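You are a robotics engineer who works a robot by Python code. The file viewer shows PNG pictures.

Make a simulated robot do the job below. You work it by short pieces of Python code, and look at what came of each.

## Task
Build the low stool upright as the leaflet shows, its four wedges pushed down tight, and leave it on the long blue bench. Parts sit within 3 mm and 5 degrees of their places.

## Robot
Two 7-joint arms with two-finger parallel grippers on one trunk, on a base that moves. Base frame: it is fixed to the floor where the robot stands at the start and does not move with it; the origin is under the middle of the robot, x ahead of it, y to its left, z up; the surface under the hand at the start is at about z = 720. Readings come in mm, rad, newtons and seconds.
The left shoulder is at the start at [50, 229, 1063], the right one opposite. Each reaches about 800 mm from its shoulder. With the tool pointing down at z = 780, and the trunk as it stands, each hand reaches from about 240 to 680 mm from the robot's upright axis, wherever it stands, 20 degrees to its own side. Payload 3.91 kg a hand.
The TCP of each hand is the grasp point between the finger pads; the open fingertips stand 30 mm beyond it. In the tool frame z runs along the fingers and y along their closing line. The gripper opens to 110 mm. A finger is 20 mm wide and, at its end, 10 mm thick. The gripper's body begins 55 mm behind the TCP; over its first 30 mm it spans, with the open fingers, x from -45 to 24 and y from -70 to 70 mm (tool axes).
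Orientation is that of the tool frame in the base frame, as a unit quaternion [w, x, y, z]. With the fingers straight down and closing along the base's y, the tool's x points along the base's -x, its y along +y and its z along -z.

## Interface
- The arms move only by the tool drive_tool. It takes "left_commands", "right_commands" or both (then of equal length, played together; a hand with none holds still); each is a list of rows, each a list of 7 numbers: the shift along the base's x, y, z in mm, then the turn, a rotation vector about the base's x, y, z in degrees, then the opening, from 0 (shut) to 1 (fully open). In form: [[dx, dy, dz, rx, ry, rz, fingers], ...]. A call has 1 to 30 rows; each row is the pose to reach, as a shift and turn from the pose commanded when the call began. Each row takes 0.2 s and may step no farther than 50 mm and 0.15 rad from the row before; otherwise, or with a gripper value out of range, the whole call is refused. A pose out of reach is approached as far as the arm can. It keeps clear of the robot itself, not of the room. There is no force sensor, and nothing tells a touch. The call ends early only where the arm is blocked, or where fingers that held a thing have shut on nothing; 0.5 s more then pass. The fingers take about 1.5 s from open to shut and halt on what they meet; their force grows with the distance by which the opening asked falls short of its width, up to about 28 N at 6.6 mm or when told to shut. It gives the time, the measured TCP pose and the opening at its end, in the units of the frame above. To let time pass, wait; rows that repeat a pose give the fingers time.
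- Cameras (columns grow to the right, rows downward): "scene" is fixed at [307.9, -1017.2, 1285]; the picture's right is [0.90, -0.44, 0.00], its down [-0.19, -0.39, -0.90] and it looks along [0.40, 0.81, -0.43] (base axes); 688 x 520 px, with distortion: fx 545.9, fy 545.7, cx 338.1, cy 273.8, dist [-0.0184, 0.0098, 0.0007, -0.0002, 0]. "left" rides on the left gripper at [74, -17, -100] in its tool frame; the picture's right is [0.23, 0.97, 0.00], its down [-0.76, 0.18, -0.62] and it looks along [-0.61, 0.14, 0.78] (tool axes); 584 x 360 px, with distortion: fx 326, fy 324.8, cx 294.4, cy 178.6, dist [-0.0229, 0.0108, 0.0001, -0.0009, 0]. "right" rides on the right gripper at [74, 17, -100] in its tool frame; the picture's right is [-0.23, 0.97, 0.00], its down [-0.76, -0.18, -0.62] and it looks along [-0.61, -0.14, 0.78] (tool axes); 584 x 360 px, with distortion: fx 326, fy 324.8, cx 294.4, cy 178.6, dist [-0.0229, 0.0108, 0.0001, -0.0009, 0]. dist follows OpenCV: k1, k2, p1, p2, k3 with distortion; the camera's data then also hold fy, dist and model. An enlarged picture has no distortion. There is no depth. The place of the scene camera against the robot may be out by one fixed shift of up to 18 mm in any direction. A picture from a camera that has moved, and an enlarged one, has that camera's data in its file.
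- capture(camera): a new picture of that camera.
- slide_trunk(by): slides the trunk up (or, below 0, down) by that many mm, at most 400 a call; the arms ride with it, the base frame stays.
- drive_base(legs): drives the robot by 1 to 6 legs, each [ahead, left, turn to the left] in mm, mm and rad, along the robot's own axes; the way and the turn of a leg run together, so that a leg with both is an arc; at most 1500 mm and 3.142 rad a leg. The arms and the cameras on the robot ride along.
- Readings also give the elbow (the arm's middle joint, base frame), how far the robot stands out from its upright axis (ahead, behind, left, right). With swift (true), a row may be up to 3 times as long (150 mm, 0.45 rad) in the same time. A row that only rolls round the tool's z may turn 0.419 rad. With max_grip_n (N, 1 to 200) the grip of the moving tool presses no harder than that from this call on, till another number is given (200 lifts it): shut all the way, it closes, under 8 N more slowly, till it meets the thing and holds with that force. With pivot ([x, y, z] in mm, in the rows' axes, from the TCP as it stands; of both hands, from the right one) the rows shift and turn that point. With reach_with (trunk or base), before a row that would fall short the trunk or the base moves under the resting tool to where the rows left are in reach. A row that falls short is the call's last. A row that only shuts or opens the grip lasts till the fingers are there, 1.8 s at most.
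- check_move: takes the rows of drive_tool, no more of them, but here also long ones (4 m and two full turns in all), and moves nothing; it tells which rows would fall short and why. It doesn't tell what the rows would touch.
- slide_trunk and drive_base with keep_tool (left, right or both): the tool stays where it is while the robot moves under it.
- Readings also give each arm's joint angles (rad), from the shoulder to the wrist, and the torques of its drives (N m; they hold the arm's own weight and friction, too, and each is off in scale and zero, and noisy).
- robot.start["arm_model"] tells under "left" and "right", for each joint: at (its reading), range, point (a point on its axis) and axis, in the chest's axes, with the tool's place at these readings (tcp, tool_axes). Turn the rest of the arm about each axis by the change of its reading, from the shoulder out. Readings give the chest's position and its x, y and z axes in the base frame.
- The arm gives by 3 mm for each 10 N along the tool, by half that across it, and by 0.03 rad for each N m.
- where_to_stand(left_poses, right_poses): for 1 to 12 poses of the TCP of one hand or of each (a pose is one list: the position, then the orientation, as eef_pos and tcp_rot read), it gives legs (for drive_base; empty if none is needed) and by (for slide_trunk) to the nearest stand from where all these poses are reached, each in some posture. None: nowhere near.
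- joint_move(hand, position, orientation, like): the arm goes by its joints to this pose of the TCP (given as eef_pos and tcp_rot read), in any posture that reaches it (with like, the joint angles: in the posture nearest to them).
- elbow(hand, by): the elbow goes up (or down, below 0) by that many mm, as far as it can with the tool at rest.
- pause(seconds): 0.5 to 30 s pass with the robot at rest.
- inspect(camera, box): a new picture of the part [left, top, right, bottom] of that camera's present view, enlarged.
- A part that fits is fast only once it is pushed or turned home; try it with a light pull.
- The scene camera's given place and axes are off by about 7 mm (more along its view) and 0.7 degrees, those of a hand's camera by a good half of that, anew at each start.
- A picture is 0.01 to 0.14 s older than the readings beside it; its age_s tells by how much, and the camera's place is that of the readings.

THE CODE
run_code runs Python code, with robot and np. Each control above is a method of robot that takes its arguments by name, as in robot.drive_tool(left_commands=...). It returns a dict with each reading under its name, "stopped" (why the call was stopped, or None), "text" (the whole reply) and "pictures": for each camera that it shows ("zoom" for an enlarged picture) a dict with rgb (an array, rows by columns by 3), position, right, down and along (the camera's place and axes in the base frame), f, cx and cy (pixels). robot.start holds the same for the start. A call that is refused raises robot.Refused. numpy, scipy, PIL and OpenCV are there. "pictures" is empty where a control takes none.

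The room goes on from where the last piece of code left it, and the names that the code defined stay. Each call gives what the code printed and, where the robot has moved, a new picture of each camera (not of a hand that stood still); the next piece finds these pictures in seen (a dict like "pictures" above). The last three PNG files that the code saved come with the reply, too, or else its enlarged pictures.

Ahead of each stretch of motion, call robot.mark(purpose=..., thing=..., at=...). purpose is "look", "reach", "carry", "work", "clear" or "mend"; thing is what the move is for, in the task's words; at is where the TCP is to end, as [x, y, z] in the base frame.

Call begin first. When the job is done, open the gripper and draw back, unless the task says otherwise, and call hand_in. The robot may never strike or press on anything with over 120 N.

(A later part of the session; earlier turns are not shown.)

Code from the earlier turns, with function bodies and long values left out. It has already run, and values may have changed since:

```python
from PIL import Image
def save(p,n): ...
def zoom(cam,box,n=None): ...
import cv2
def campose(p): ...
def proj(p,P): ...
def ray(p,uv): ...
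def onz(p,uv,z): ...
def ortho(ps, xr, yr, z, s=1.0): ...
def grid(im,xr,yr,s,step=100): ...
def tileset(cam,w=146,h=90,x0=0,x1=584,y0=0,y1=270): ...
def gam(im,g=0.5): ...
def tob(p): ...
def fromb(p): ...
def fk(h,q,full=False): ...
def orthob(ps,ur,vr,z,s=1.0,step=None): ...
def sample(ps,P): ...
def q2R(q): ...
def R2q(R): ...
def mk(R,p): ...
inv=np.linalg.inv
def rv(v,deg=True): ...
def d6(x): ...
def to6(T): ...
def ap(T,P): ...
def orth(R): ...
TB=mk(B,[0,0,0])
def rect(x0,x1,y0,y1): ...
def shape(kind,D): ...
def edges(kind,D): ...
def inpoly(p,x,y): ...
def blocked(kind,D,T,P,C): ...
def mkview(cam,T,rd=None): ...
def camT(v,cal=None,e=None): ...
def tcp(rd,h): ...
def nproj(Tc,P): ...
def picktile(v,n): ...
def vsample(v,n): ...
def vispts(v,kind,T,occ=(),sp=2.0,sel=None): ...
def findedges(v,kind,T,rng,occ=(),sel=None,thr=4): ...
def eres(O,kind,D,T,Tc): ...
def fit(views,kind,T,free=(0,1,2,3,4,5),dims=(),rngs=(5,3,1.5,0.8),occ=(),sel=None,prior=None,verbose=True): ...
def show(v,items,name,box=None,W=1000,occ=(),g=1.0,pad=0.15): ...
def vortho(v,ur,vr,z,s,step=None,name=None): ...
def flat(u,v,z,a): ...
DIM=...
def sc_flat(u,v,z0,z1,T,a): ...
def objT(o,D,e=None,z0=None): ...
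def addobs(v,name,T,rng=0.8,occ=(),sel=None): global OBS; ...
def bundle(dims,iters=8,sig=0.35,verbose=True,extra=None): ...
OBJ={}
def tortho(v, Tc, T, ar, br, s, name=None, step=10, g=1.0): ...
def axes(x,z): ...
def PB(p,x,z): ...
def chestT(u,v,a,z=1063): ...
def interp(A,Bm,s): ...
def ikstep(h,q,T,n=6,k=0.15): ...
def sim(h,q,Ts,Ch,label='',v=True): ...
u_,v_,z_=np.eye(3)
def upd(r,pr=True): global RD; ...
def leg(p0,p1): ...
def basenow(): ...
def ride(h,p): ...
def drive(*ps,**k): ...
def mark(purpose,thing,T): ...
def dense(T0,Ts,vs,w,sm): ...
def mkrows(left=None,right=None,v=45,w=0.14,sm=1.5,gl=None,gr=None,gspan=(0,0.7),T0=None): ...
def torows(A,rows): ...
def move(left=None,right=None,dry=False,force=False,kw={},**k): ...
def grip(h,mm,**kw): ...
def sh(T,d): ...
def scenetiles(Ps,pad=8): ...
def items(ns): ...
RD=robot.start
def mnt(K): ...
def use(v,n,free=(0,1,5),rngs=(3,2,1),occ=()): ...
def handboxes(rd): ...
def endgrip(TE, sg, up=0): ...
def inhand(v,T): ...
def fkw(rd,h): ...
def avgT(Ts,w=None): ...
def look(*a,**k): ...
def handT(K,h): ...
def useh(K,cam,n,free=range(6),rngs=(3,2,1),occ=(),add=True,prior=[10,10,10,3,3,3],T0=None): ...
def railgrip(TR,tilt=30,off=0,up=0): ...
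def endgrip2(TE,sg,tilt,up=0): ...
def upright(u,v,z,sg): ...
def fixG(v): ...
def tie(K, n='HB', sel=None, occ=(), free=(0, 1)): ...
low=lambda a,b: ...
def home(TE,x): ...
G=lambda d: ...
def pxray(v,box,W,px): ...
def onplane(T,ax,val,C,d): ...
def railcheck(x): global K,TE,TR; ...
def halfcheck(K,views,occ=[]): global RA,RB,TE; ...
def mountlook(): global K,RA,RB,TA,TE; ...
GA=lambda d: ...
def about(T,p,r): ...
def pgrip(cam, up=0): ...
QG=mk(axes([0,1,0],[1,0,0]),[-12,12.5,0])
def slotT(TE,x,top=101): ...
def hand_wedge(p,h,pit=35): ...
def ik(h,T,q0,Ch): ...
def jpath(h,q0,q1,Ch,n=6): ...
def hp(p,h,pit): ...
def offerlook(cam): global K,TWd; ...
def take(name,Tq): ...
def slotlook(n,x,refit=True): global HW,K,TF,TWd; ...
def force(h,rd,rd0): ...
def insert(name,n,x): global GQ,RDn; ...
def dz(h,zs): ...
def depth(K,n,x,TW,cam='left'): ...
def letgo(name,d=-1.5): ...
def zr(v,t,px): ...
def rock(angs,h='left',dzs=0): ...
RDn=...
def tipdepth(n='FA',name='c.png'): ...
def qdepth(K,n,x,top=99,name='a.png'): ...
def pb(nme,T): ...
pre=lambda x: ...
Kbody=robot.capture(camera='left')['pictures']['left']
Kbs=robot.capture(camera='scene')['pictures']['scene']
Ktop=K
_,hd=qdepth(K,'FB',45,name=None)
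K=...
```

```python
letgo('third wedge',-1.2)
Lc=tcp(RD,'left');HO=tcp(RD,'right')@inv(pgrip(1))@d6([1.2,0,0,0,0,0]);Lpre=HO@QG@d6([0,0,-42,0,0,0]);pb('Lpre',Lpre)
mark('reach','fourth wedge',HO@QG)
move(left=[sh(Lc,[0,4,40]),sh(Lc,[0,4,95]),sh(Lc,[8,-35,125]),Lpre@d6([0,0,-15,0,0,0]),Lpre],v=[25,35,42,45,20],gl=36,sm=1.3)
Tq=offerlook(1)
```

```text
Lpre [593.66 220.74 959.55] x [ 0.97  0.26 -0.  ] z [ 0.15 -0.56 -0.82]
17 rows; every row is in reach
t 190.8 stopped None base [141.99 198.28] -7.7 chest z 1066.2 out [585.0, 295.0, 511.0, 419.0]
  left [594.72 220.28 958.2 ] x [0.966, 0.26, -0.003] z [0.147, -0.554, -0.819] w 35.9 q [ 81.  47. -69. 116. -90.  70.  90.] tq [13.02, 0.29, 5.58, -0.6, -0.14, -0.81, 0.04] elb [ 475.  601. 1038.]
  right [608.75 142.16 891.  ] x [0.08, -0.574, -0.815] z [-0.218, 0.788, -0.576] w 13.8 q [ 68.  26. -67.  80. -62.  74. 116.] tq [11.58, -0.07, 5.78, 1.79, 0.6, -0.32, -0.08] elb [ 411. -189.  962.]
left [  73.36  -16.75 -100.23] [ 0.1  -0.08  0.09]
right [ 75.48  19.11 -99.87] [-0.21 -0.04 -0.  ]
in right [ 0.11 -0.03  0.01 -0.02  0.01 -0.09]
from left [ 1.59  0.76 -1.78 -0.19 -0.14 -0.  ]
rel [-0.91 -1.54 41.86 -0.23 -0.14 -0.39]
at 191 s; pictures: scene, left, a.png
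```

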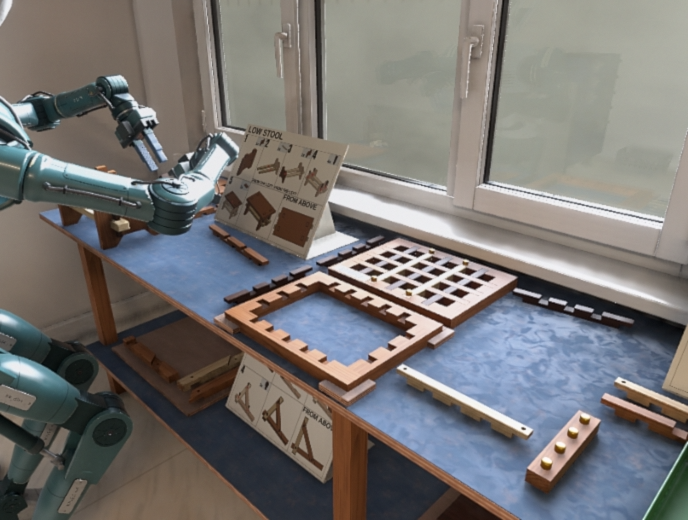

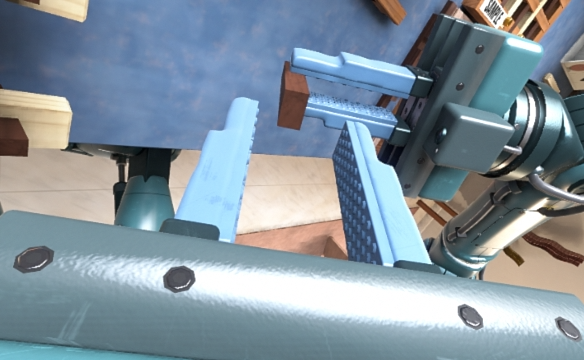

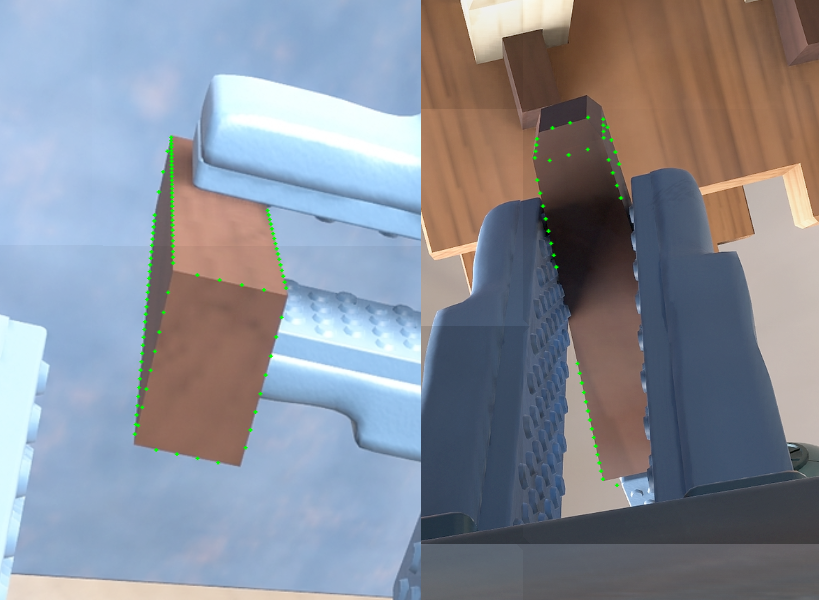

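```python
Tq4=Tq.copy()
TSE=flat(833.4,522.8,745,0.1)
def sgrip(sx,sy,cam,lean=0,depth=11):
    # grip in seat frame: mortise (sx,sy); camera toward cam*y; lean: wrist toward +y
    p=np.array([sx*155.2,sy*50,10-depth]);l=np.radians(lean);z=np.array([0,-np.sin(l),-np.cos(l)])
    return mk(axes([0,cam,0],z),p-30*z)
def pose7(T): return [*map(float,T[:3,3]),*map(float,R2q(T[:3,:3]))]
print(axes([0,1,0],[0,-.3,-1]))
for nm,(l,r) in {'L far-left,R near-right':((1,1),(-1,-1)),'L near-left,R far-right':((-1,1),(1,-1)),'L far-right,R near-left':((1,-1),(-1,1))}.items():
    w=robot.where_to_stand(left_poses=[pose7(TSE@sgrip(*l,1))],right_poses=[pose7(TSE@sgrip(*r,-1))]);print(nm,w['text'])
Image.fromarray(Kbs['rgb']).resize((1376,1040)).save('a.png')
print(Kbs.keys(),Kbody.keys())
```

```text
[[ 0.    1.    0.  ]
 [ 0.96  0.   -0.29]
 [-0.29  0.   -0.96]]
L far-left,R near-right legs: None
by: None
L near-left,R far-right legs: None
by: None
L far-right,R near-left legs: None
by: None
dict_keys(['position', 'right', 'down', 'along', 'f', 'cx', 'cy', 'fy', 'dist', 'model', 'age_s', 'rgb']) dict_keys(['position', 'right', 'down', 'along', 'f', 'cx', 'cy', 'fy', 'dist', 'model', 'age_s', 'rgb', 'rd'])
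at 191 s; pictures: scene, a.png
```

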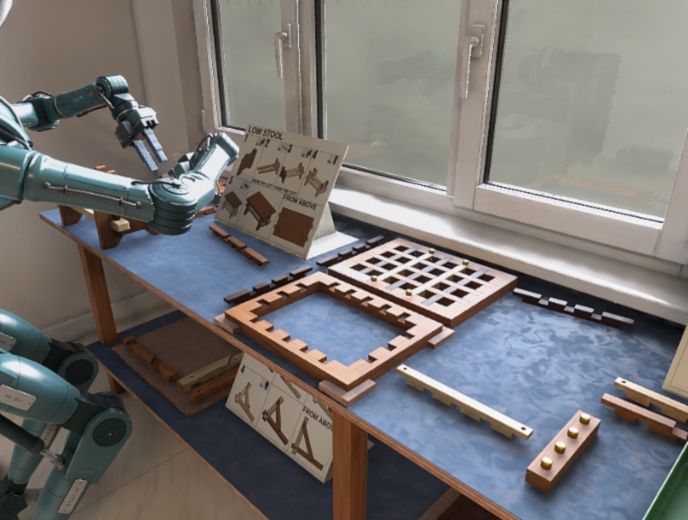

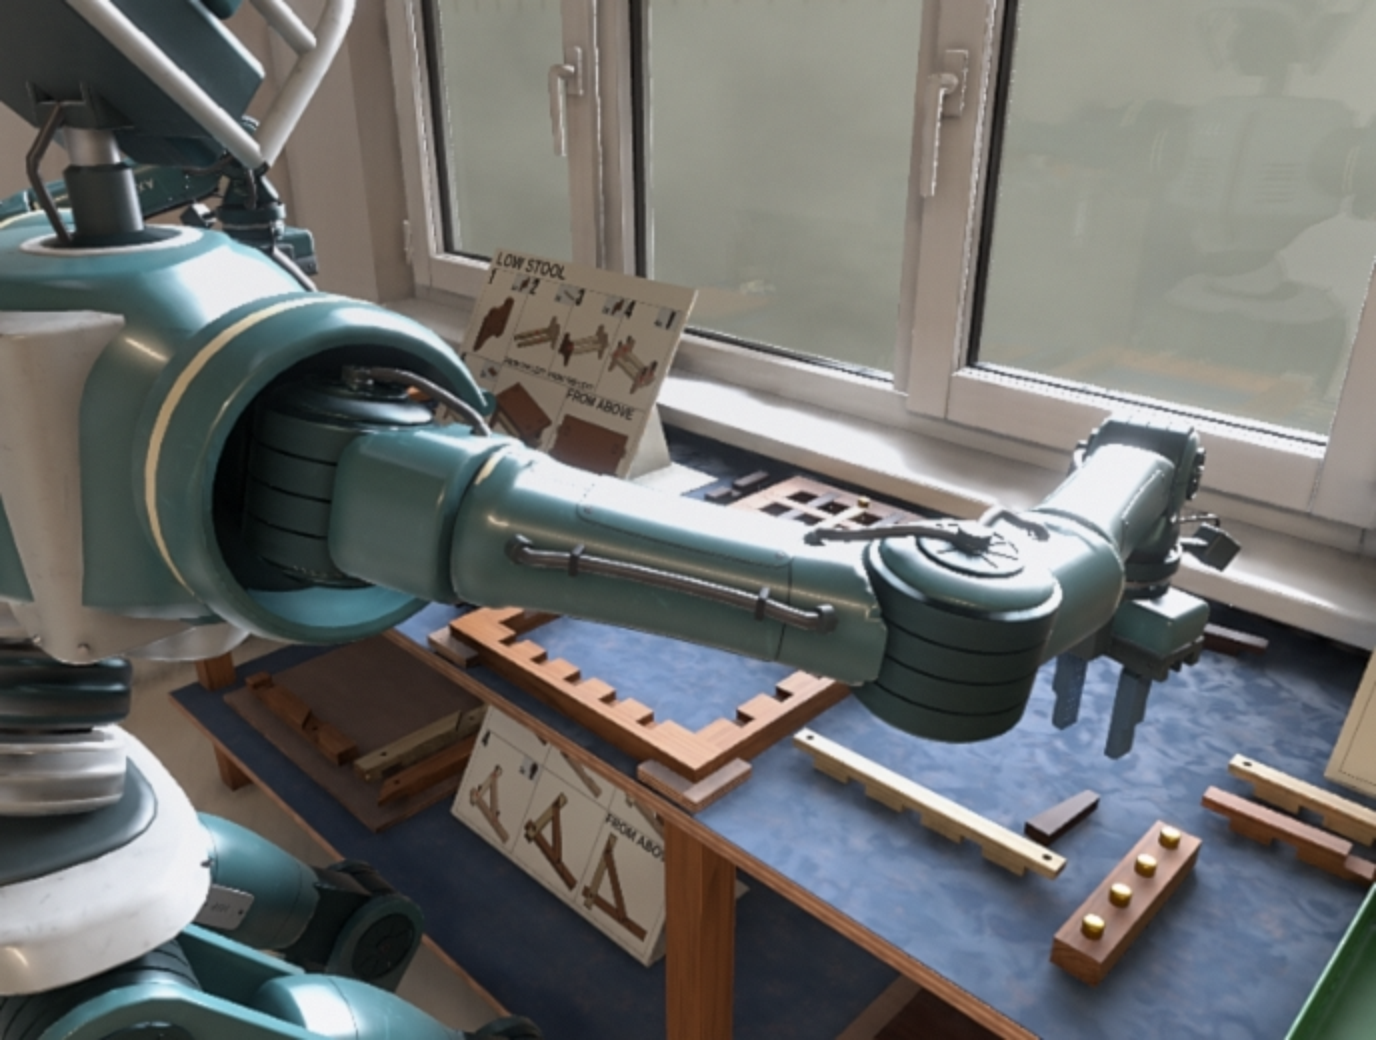

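```python
def wts(l=None,r=None,lab=''):
    k={}
    if l: k['left_poses']=[pose7(T) for T in l]
    if r: k['right_poses']=[pose7(T) for T in r]
    w=robot.where_to_stand(**k)
    if w.get('legs') is None: print(lab,None);return
    u,v,a=basenow();a=np.radians(a)
    for x,y,t in w['legs']:
        s,c=(np.sin(t)/t,(1-np.cos(t))/t) if abs(t)>1e-6 else (1,0)
        dx,dy=s*x-c*y,c*x+s*y;u+=np.cos(a)*dx-np.sin(a)*dy;v+=np.sin(a)*dx+np.cos(a)*dy;a+=t
    print(lab,np.round([u,v,np.degrees(a)]),w['by'],w['legs'])
for sx,sy in ((1,1),(1,-1),(-1,1),(-1,-1)):
    wts(l=[TSE@sgrip(sx,sy,1)],lab=f'L {sx} {sy}');wts(r=[TSE@sgrip(sx,sy,-1)],lab=f'R {sx} {sy}')
for u in (800,850,900,950,1000):
    wts(l=[PB([u,300,775],v_,-z_)],lab=f'L u{u}')
wts(l=[TSE@sgrip(-1,1,1,10)],r=[TSE@sgrip(-1,-1,-1,-10)],lab='both near')
```

```text
L 1 1 None
R 1 1 None
L 1 -1 None
R 1 -1 None
L -1 1 [142. 198.  -8.] 0.0 []
R -1 1 [132. 124.  82.] -100.0 [[0.0, -75.0, 0.0], [0.0, 0.0, 1.571]]
L -1 -1 [142. 198.  -8.] 0.0 []
R -1 -1 [132. 124.  82.] 0.0 [[0.0, -75.0, 0.0], [0.0, 0.0, 1.571]]
L u800 [132. 124. -38.] -100.0 [[0.0, -75.0, 0.0], [0.0, 0.0, -0.524]]
L u850 [132. 124. -68.] -100.0 [[0.0, -75.0, 0.0], [0.0, 0.0, -1.047]]
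L u900 [132. 124. -68.] -100.0 [[0.0, -75.0, 0.0], [0.0, 0.0, -1.047]]
L u950 None
L u1000 None
both near None
at 191 s; pictures: scene
```

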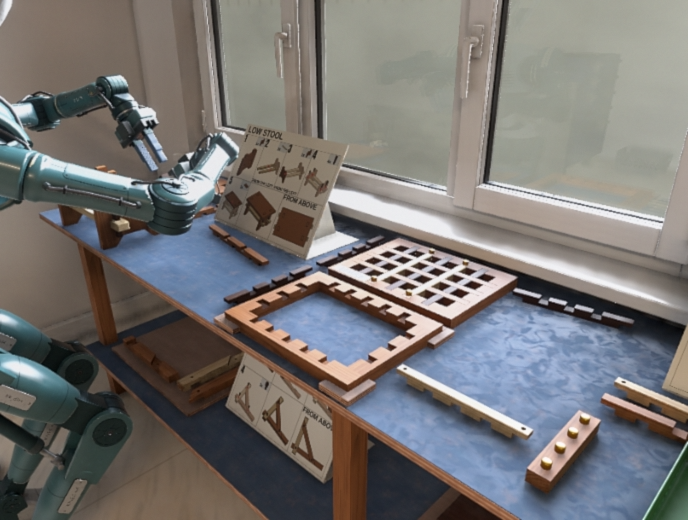

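```python
v=Ktop['left'];Cb=chestT(*basenow(),0)
print(to6(inv(TB)@Cb))
a=tortho(v,camT(v),Cb@mk(np.diag([1,-1,-1.]),[0,0,10]),(-250,350),(-250,200),1.8,step=50,g=.7);Image.fromarray(a).save('a.png')
# side view of the body from the scene picture taken at stand 3
def rawsample(p,P):
    X=(P-np.array(p['position']))@np.array([p['right'],p['down'],p['along']]).T
    return cv2.remap(p['rgb'],(p['f']*X[...,0]/X[...,2]+p['cx']).astype('f'),(p['f']*X[...,1]/X[...,2]+p['cy']).astype('f'),cv2.INTER_LINEAR)
C3b=chestT(166.9,-344.8,-2.6,0)
X,Z=np.meshgrid(np.arange(-200,400,1.),np.arange(1400,300,-1.))
ims=[]
for y in (0,-111):
    im=rawsample(Kbs,ap(C3b,np.stack([X,0*X+y,Z],-1))).copy()
    for x in range(-200,400,100): im[::4,x+200]=(255,255,0);cv2.putText(im,str(x),(x+202,12),0,.4,(255,255,0))
    for z in range(1400,300,-100): im[1400-z,::4]=(255,255,0);cv2.putText(im,str(z),(0,1398-z),0,.4,(255,255,0))
    ims.append(im)
Image.fromarray(np.hstack(ims)).save('b.png')
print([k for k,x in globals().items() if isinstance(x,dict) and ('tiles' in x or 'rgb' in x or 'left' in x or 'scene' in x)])
```

```text
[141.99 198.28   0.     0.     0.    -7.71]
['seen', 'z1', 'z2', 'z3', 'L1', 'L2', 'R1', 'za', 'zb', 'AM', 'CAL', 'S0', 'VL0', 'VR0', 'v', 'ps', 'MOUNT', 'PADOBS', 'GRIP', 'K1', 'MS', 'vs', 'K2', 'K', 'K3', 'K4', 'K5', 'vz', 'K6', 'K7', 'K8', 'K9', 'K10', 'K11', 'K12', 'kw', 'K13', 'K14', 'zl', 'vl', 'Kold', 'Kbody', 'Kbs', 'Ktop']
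at 191 s; pictures: a.png, b.png
```

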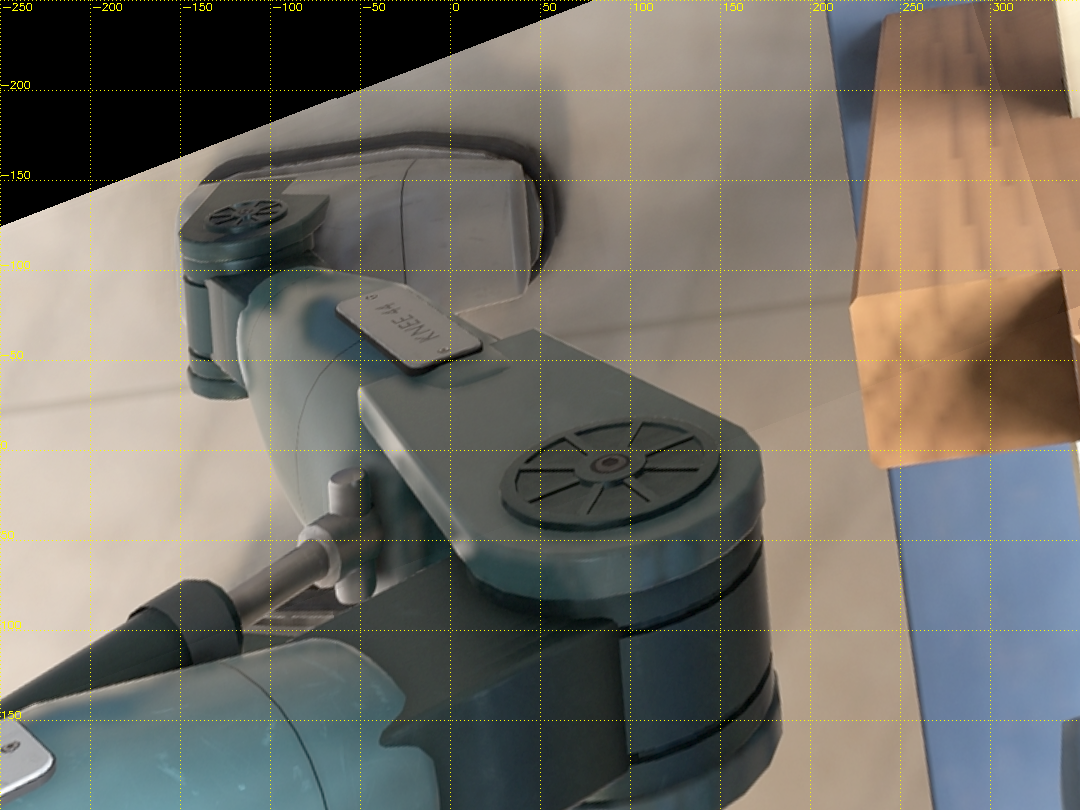

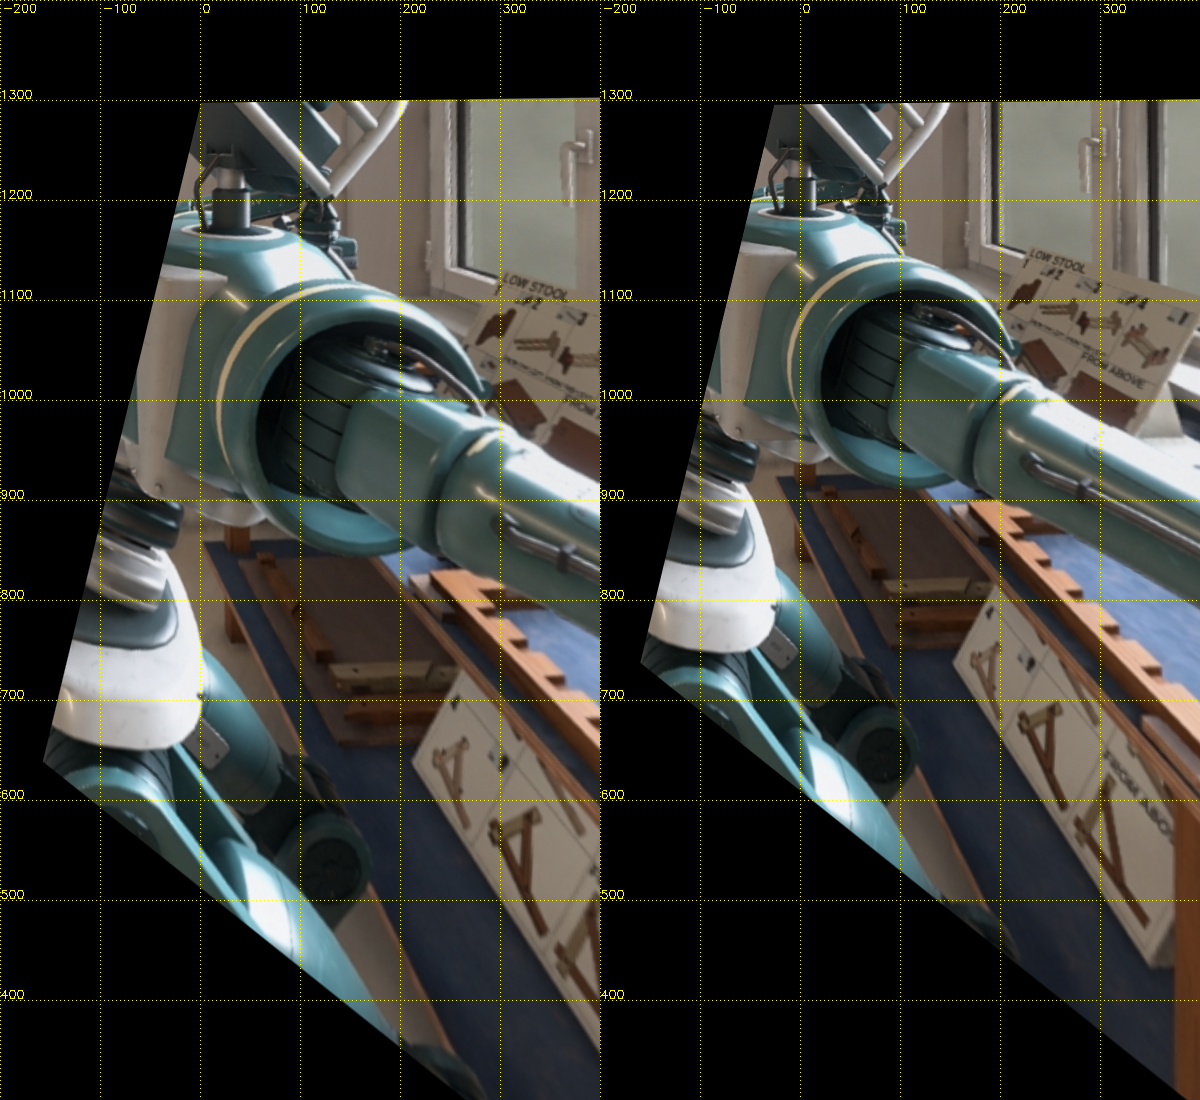

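```python
vs=mkview('scene',[zoom('scene',[0,280,320,520]),zoom('scene',[0,60,320,300]),zoom('scene',[0,0,688,520])],RD)
Cb=chestT(*basenow(),0)
P=Cb@mk(np.c_[[1,0,0],[0,0,-1],[0,1,0]],[0,-128,0])
a=tortho(vs,camT(vs),P,(-150,500),(-800,0),1.4,step=50,g=.55)
P=TB@mk(np.c_[[0,-1,0],[0,0,-1],[1,0,0]],[490,0,0])
b=tortho(vs,camT(vs),P,(-800,0),(-800,0),1.4,step=50,g=.55)
Image.fromarray(a).save('a.png');Image.fromarray(b).save('b.png')
vortho(Ktop['left'],(600,1250),(150,800),720,1.6,step=50,name='c.png');
```

```text
at 191 s; pictures: a.png, b.png, c.png
```

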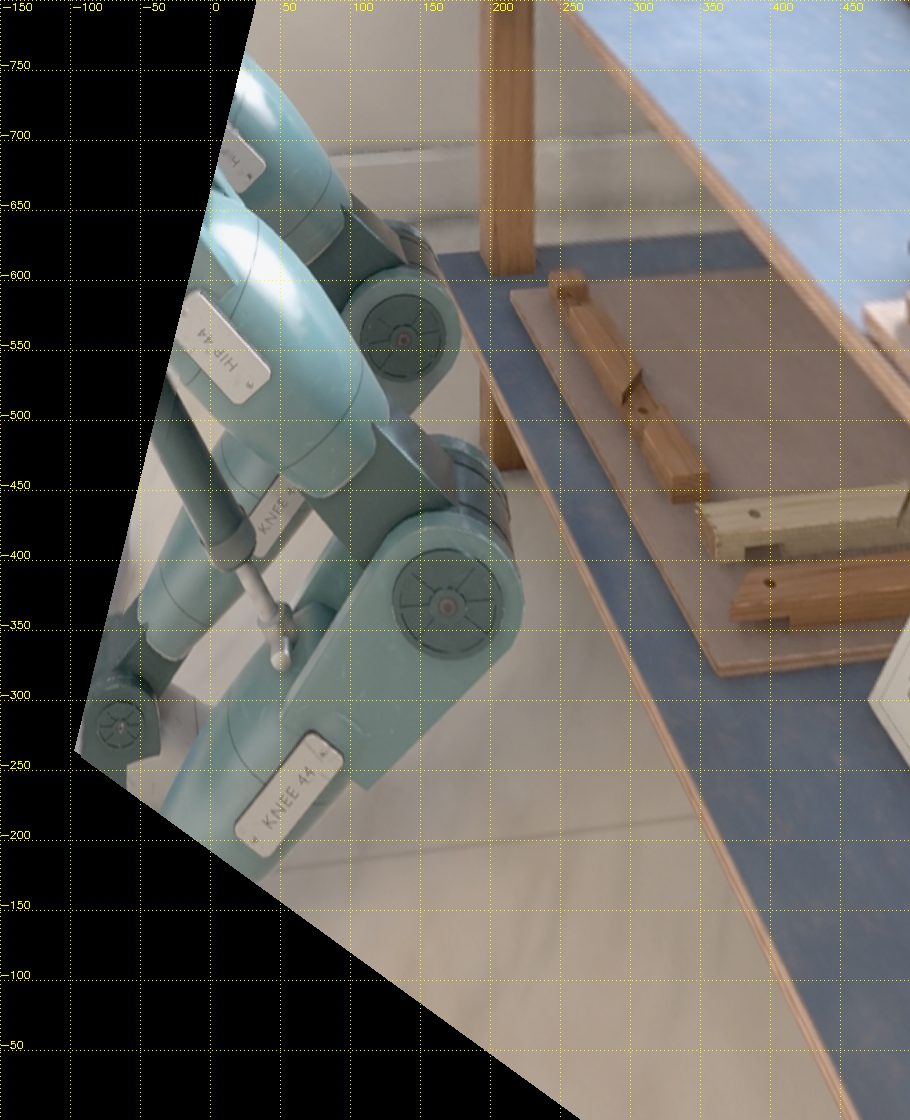

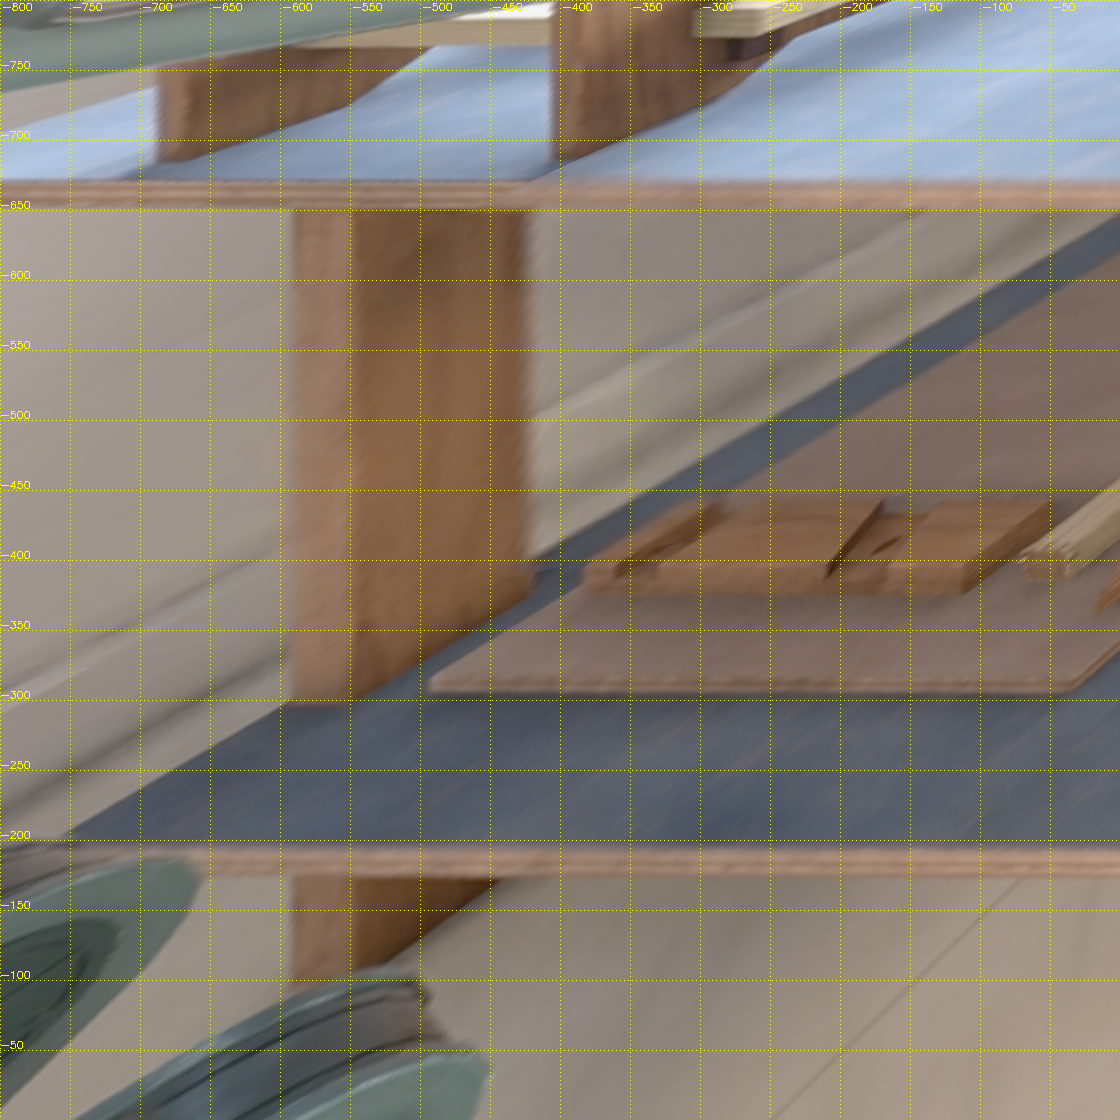

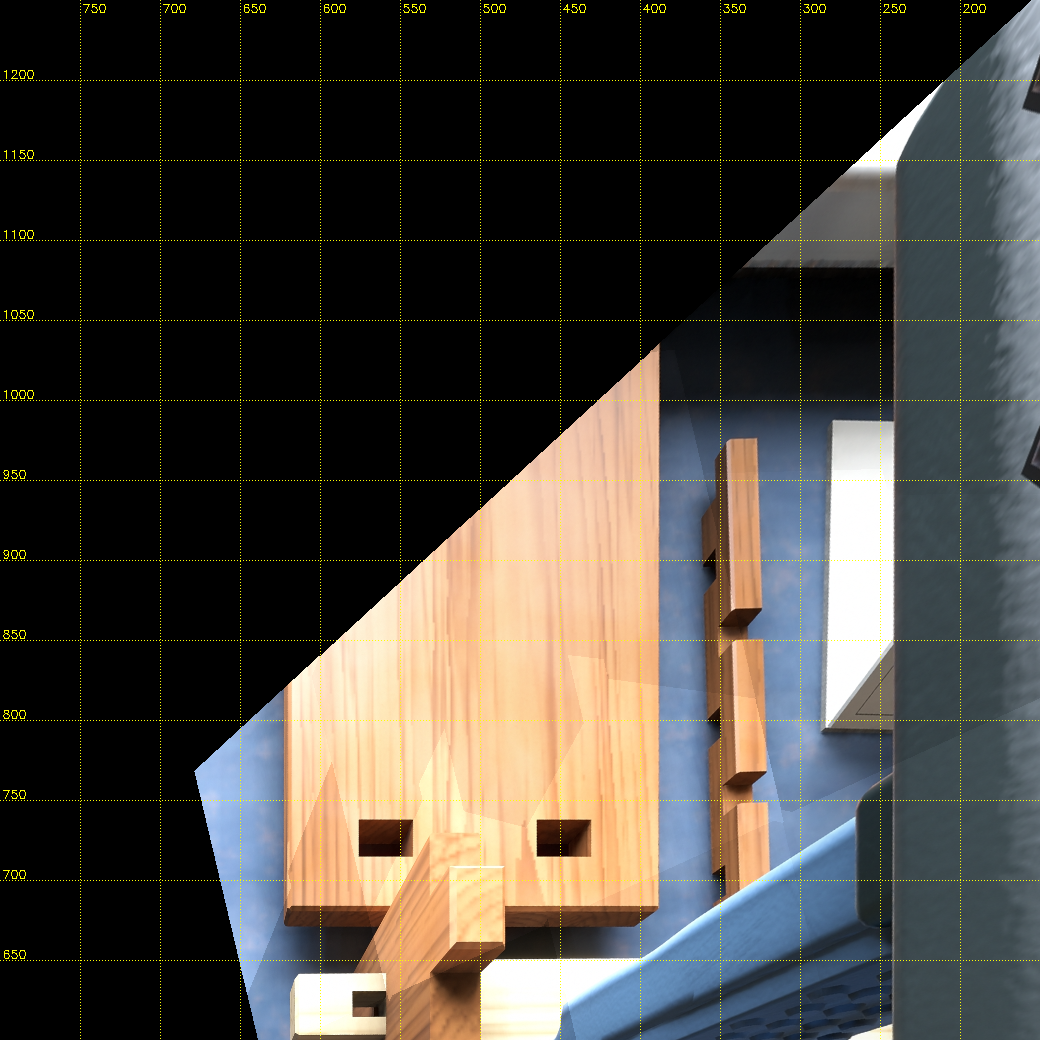

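```python
P=Cb@mk(np.c_[[1,0,0],[0,0,-1],[0,1,0]],[0,0,0])
Image.fromarray(tortho(vs,camT(vs),P,(0,500),(-1300,-700),1.4,step=50,g=.55)).save('a.png')
GL=sgrip(1,1,-1,depth=13);GR=sgrip(-1,-1,-1,depth=13)
def wd(h,q):
    P,R,pts,ax=fk(h,q,True);return np.linalg.norm(P-190*R[:,2]-np.array([50,229 if h=='left' else -229,0]))
for st in ((305,460,-20),(310,450,-17),(300,450,-20),(295,470,-22),(290,480,-24),(300,430,-18)):
    C=chestT(*st,1064);o=[]
    for h,G,q0 in (('left',GL,[75,30,-85,50,-95,80,-60]),('right',GR,[75,-10,-85,70,-95,80,140])):
        q=ik(h,TSE@G,q0,C);P_,R_=fk(h,q);o+=[np.round(np.degrees(q)),round(wd(h,q)),round(np.linalg.norm(ap(C,P_)-(TSE@G)[:3,3]),1)]
    print(st,*o)
```

```text
(305, 460, -20) [ 78.  35. -85.  48. -96.  81. -57.] 574 0.0 [  76.   -9.  -95.   83. -103.   85.  163.] 484 0.0
(310, 450, -17) [ 78.  31. -86.  45. -96.  82. -58.] 579 0.0 [  76.   -7.  -95.   85. -103.   85.  167.] 476 0.0
(300, 450, -20) [ 78.  35. -85.  46. -96.  81. -59.] 577 0.0 [  76.  -11.  -95.   80. -103.   85.  162.] 493 0.0
(295, 470, -22) [ 78.  35. -85.  46. -96.  81. -57.] 578 0.0 [  76.  -10.  -95.   80. -103.   85.  159.] 494 0.0
(290, 480, -24) [ 77.  37. -85.  46. -96.  81. -56.] 577 0.0 [  77.  -12.  -95.   78. -102.   85.  156.] 500 0.0
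(300, 430, -18) [ 78.  33. -85.  43. -96.  81. -62.] 582 0.0 [  76.  -13.  -95.   79. -103.   85.  164.] 498 0.0
at 191 s; pictures: a.png
```

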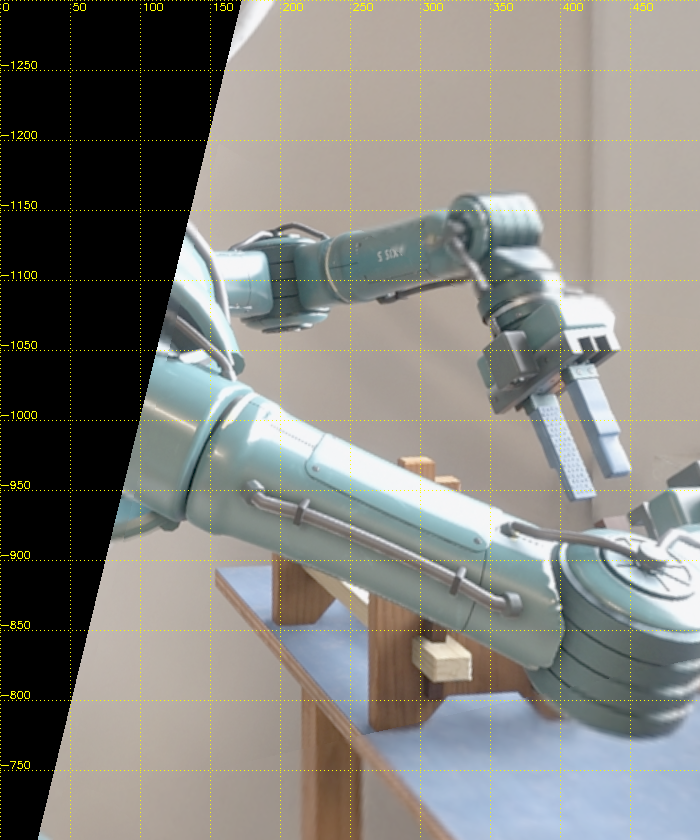

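```python
take('fourth wedge',Tq4)
Rc=tcp(RD,'right');Lc=tcp(RD,'left')
move(right=[Rc@d6([0,0,-35,0,0,0])],v=20,sm=1)
Tp=PB([592.3,598.5,888],v_,-z_)
Lw=[sh(interp(Lc,Tp,.15),[0,0,62]),sh(Tp,[0,-40,100]),sh(Tp,[0,8,92]),sh(Tp,[0,5,45]),Tp]
Rw=[PB([570,95,930],[np.cos(np.radians(-60)),np.sin(np.radians(-60)),0],-z_)]
kw4=dict(v={'left':[40,45,25,22,14],'right':30},sm=1.2)
rows=mkrows(left=Lw,right=Rw,**kw4)
print(type(rows),rows.keys() if isinstance(rows,dict) else len(rows))
for (T,g),(T2,g2) in zip(rows['left'][1],rows['right'][1]): print(tob(T[:3,3]),tob(ap(T@inv(QG),[72,0,0])),tob(T2[:3,3]))
```

```text
5 rows; every row is in reach
t 192.2 stopped None base [141.99 198.28] -7.7 chest z 1066.2 out [585.0, 295.0, 495.0, 419.0]
  left [598.55 198.23 924.3 ] x [0.964, 0.265, -0.009] z [0.145, -0.558, -0.817] w 35.9 q [ 77.  44. -72. 114. -95.  67.  92.] tq [13.61, 0.32, 5.72, -0.66, -0.21, -0.65, -0.03] elb [ 482.  583. 1018.]
  right [608.78 142.25 891.1 ] x [0.079, -0.574, -0.815] z [-0.215, 0.789, -0.576] w 13.8 q [ 68.  26. -67.  80. -62.  74. 116.] tq [11.43, 0.02, 5.81, 1.52, 0.57, -0.34, -0.05] elb [ 411. -189.  962.]
t 193.0 stopped None base [141.99 198.28] -7.7 chest z 1066.2 out [585.0, 295.0, 495.0, 419.0]
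  left [598.71 198.39 924.1 ] x [0.964, 0.265, -0.009] z [0.146, -0.556, -0.818] w 10.8 q [ 77.  44. -72. 114. -95.  67.  92.] tq [13.81, -0.14, 5.82, -0.18, -0.05, -0.75, -0.02] elb [ 482.  583. 1018.]
  right [608.78 142.25 891.1 ] x [0.079, -0.574, -0.815] z [-0.215, 0.789, -0.576] w 13.8 q [ 68.  26. -67.  80. -62.  74. 116.] tq [11.21, 0.49, 5.43, 2.06, 0.54, -0.32, -0.08] elb [ 411. -189.  962.]
t 193.8 stopped None base [141.99 198.28] -7.7 chest z 1066.2 out [585.0, 295.0, 495.0, 419.0]
  left [598.61 198.42 924.1 ] x [0.964, 0.265, -0.009] z [0.146, -0.556, -0.818] w 10.8 q [ 77.  44. -72. 114. -95.  67.  92.] tq [14.02, 0.03, 6.04, -0.26, -0.07, -0.79, -0.01] elb [ 482.  583. 1018.]
  right [608.75 142.16 891.1 ] x [0.079, -0.574, -0.815] z [-0.215, 0.789, -0.576] w 36.1 q [ 68.  26. -67.  80. -62.  74. 116.] tq [11.15, -0.05, 5.34, 1.66, 0.59, -0.3, -0.06] elb [ 411. -189.  962.]
3 rows; every row is in reach
t 194.9 stopped None base [141.99 198.28] -7.7 chest z 1066.2 out [595.0, 295.0, 495.0, 433.0]
  left [598.61 198.42 924.1 ] x [0.964, 0.265, -0.009] z [0.146, -0.556, -0.818] w 10.8 q [ 77.  44. -72. 114. -95.  67.  92.] tq [13.88, -0.03, 5.85, -0.38, -0.12, -0.78, -0.02] elb [ 482.  583. 1018.]
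  right [614.22 113.51 912.3 ] x [0.078, -0.573, -0.816] z [-0.215, 0.789, -0.575] w 36.1 q [ 69.  28. -66.  79. -60.  78. 116.] tq [11.4, 0.5, 5.64, 1.76, 0.61, -0.28, -0.04] elb [ 410. -204.  976.]
<class 'tuple'> 2
Traceback (most recent call last):
  File "code107", line 10, in <module>
    for (T,g),(T2,g2) in zip(rows['left'][1],rows['right'][1]): print(tob(T[:3,3]),tob(ap(T@inv(QG),[72,0,0])),tob(T2[:3,3]))
                             ~~~~^^^^^^^^
TypeError: tuple indices must be integers or slices, not str
at 195 s; pictures: scene, right, left
```

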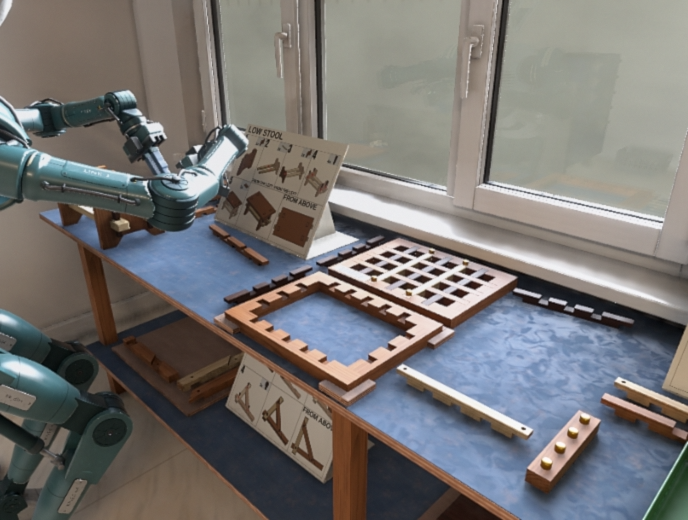

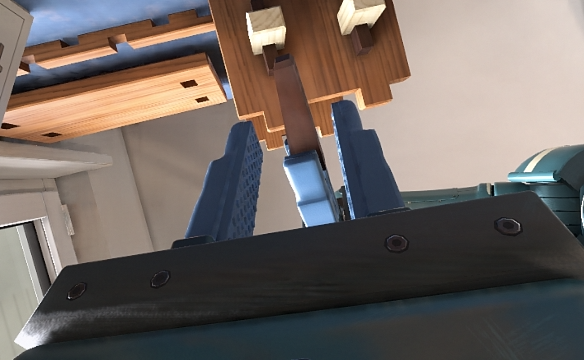

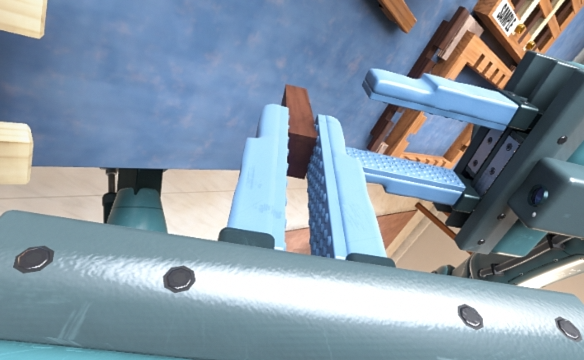

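```python
K=look();Kside=K
TS=fit([K['right'],Ktop['left']],'seat',OBJ['SE']['T'],rngs=(3,2,1),occ=[('end',OBJ['FA']['T']),('end',OBJ['FB']['T'])])
show(K['right'],[('seat',TS)],'a.png',W=1200,g=.7,pad=.1)
print(DIM)
o=rows[0];print(type(o['left']),len(o['left']))
for a,b in zip(o['left'][1],o['right'][1]): print(tob(a[0][:3,3]),tob(ap(a[0]@inv(QG),[72,0,0])),tob(b[0][:3,3]))
```

```text
left [ 74.78 -18.1  -99.07] [0.02 0.01 0.09]
right [  76.39   18.12 -100.31] [-0.13  0.14 -0.  ]
seat [('right', 302, 0.12), ('left', 164, 0.29)] b [832.1  523.23 745.28   0.19   0.07  -0.03] {}
{'e_w': 89.62236867147269, 'e_a': 54.15295339304467, 'e_b': 29.96262235427881, 'e_h': 26.013408527412395, 'e_H': 130.12446202369438, 'e_t1': 34.96912156416298, 'e_t2': 65.0271910553667, 'e_th': 148.43232986920418, 'e_m1': 29.798951180053002, 'e_m2': 60.19758293977579, 'e_z1': 54.84912888858991, 'e_z2': 75.29039846557605, 'e_T': 19.954554932151915, 'r_L': 183.52523933601546, 'r_s': 120.10003752527953, 'r_w': 21.65045882766499, 'r_t': 15.092687445854837, 'r_h1': 138.15206165818864, 'r_h2': 157.01745346571417, 'r_hw': 6.285617719142549, 'r_T': 19.9408858805755, 's_L': 168.99274777344374, 's_w': 102.0007079929439, 's_x1': 120.13433363312865, 's_x2': 140.7747698933769, 's_y1': 34.87036155026864, 's_y2': 63.87577522019271, 's_T': 19.59665446235897, 'w_L': 69.15738881157367, 'w_t': 10.983249709867989, 'w_h': 20.625002298578735, 'w_T': 11.960421114250579}
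<class 'tuple'> 2
[598.43 209.73 934.77] [599.36 160.52 865.56] [613.76 113.32 912.48]
[598.02 236.29 959.8 ] [600.57 189.09 889.24] [612.28 112.7  913.08]
[597.52 266.59 979.35] [601.71 222.03 907.18] [610.1  111.79 913.95]
[596.94 299.19 981.68] [602.62 257.92 907.68] [607.36 110.64 915.05]
[596.35 332.15 982.48] [603.05 294.44 906.69] [604.92 109.62 916.02]
[595.73 366.84 983.33] [602.95 333.04 905.75] [602.48 108.6  917.  ]
[595.14 399.79 984.13] [602.33 369.81 905.  ] [599.73 107.45 918.1 ]
[594.55 432.75 984.93] [601.18 406.6  904.41] [597.29 106.43 919.07]
[593.96 465.7  985.74] [599.52 443.35 904.  ] [594.55 105.28 920.17]
[593.37 498.66 986.54] [597.37 479.98 903.79] [592.11 104.26 921.15]
[592.75 533.35 987.39] [594.6  518.35 903.82] [589.67 103.24 922.13]
[592.34 563.45 986.79] [592.49 550.76 902.82] [586.93 102.09 923.23]
[592.3  587.42 983.18] [592.3  574.92 899.18] [584.49 101.06 924.2 ]
[592.3  604.67 974.05] [592.3  592.17 890.05] [581.74  99.92 925.3 ]
[592.3  604.86 954.31] [592.3  592.36 870.31] [579.3   98.89 926.28]
[592.3  603.52 934.65] [592.3  591.02 850.65] [576.86  97.87 927.25]
[592.3  602.08 920.19] [592.3  589.58 836.19] [574.12  96.72 928.35]
[592.3  600.62 907.04] [592.3  588.12 823.04] [571.94  95.81 929.22]
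[592.3  599.11 893.48] [592.3  586.61 809.48] [570.46  95.19 929.82]
[592.3 598.5 888. ] [592.3 586.  804. ] [570.  95. 930.]
at 195 s; pictures: a.png
```

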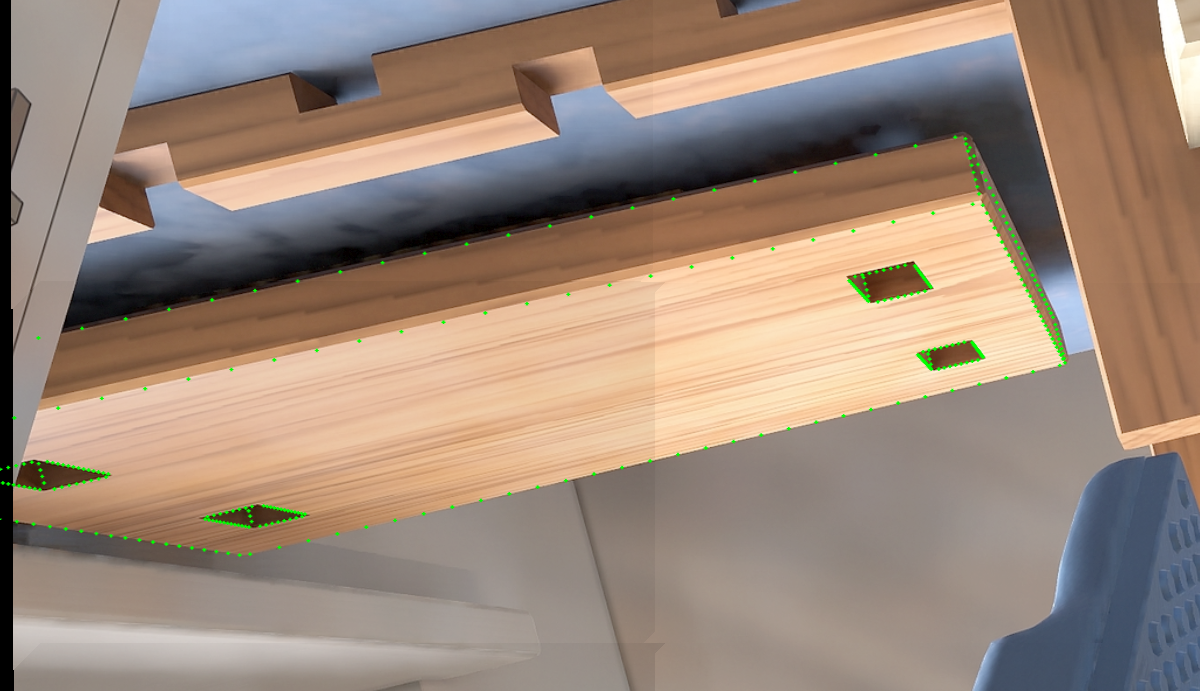

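```python
mark('carry','fourth wedge',Tp)
move(left=Lw,right=Rw,gr=40,**kw4)
OBJ['FB']['T']=OBJ['FB']['T']@d6([-.4,0,-.8,0,.3,0])
HW=inv(QG);slotlook('FB',-45)
```

```text
20 rows; every row is in reach
t 199.3 stopped None base [141.99 198.28] -7.7 chest z 1066.2 out [498.0, 295.0, 593.0, 384.0]
  left [592.68 597.7  889.4 ] x [0.003, 1.0, 0.001] z [0.002, 0.001, -1.0] w 10.8 q [ 75.  84. -72. 103. -91.  94. 116.] tq [9.12, 1.33, 6.06, -1.3, 0.01, 0.14, -0.07] elb [ 318.  714. 1060.]
  right [571.85  94.89 928.3 ] x [0.498, -0.867, -0.004] z [-0.003, 0.003, -1.0] w 39.2 q [ 92.  22. -84.  97. -87.  97. 128.] tq [10.82, -0.19, 5.82, -1.32, 0.0, -0.12, -0.11] elb [ 440. -174. 1083.]
left [ 73.72 -16.82 -99.74] [ 0.12 -0.11  0.11]
right [  73.89   18.02 -100.15] [-0.05  0.01  0.07]
end [-0.04  0.    0.07  0.04  0.    0.  ] rail [-0.12 -0.31] wedge in hand [ 0.07  0.23 -0.01 -0.    0.01 -0.29]
wedge vs home [-56.8    2.97   0.18   0.65  -0.07  -0.14] tip [-0.26 12.1   2.8 ]
at 199 s; pictures: scene, right, left, a.png, b.png
```

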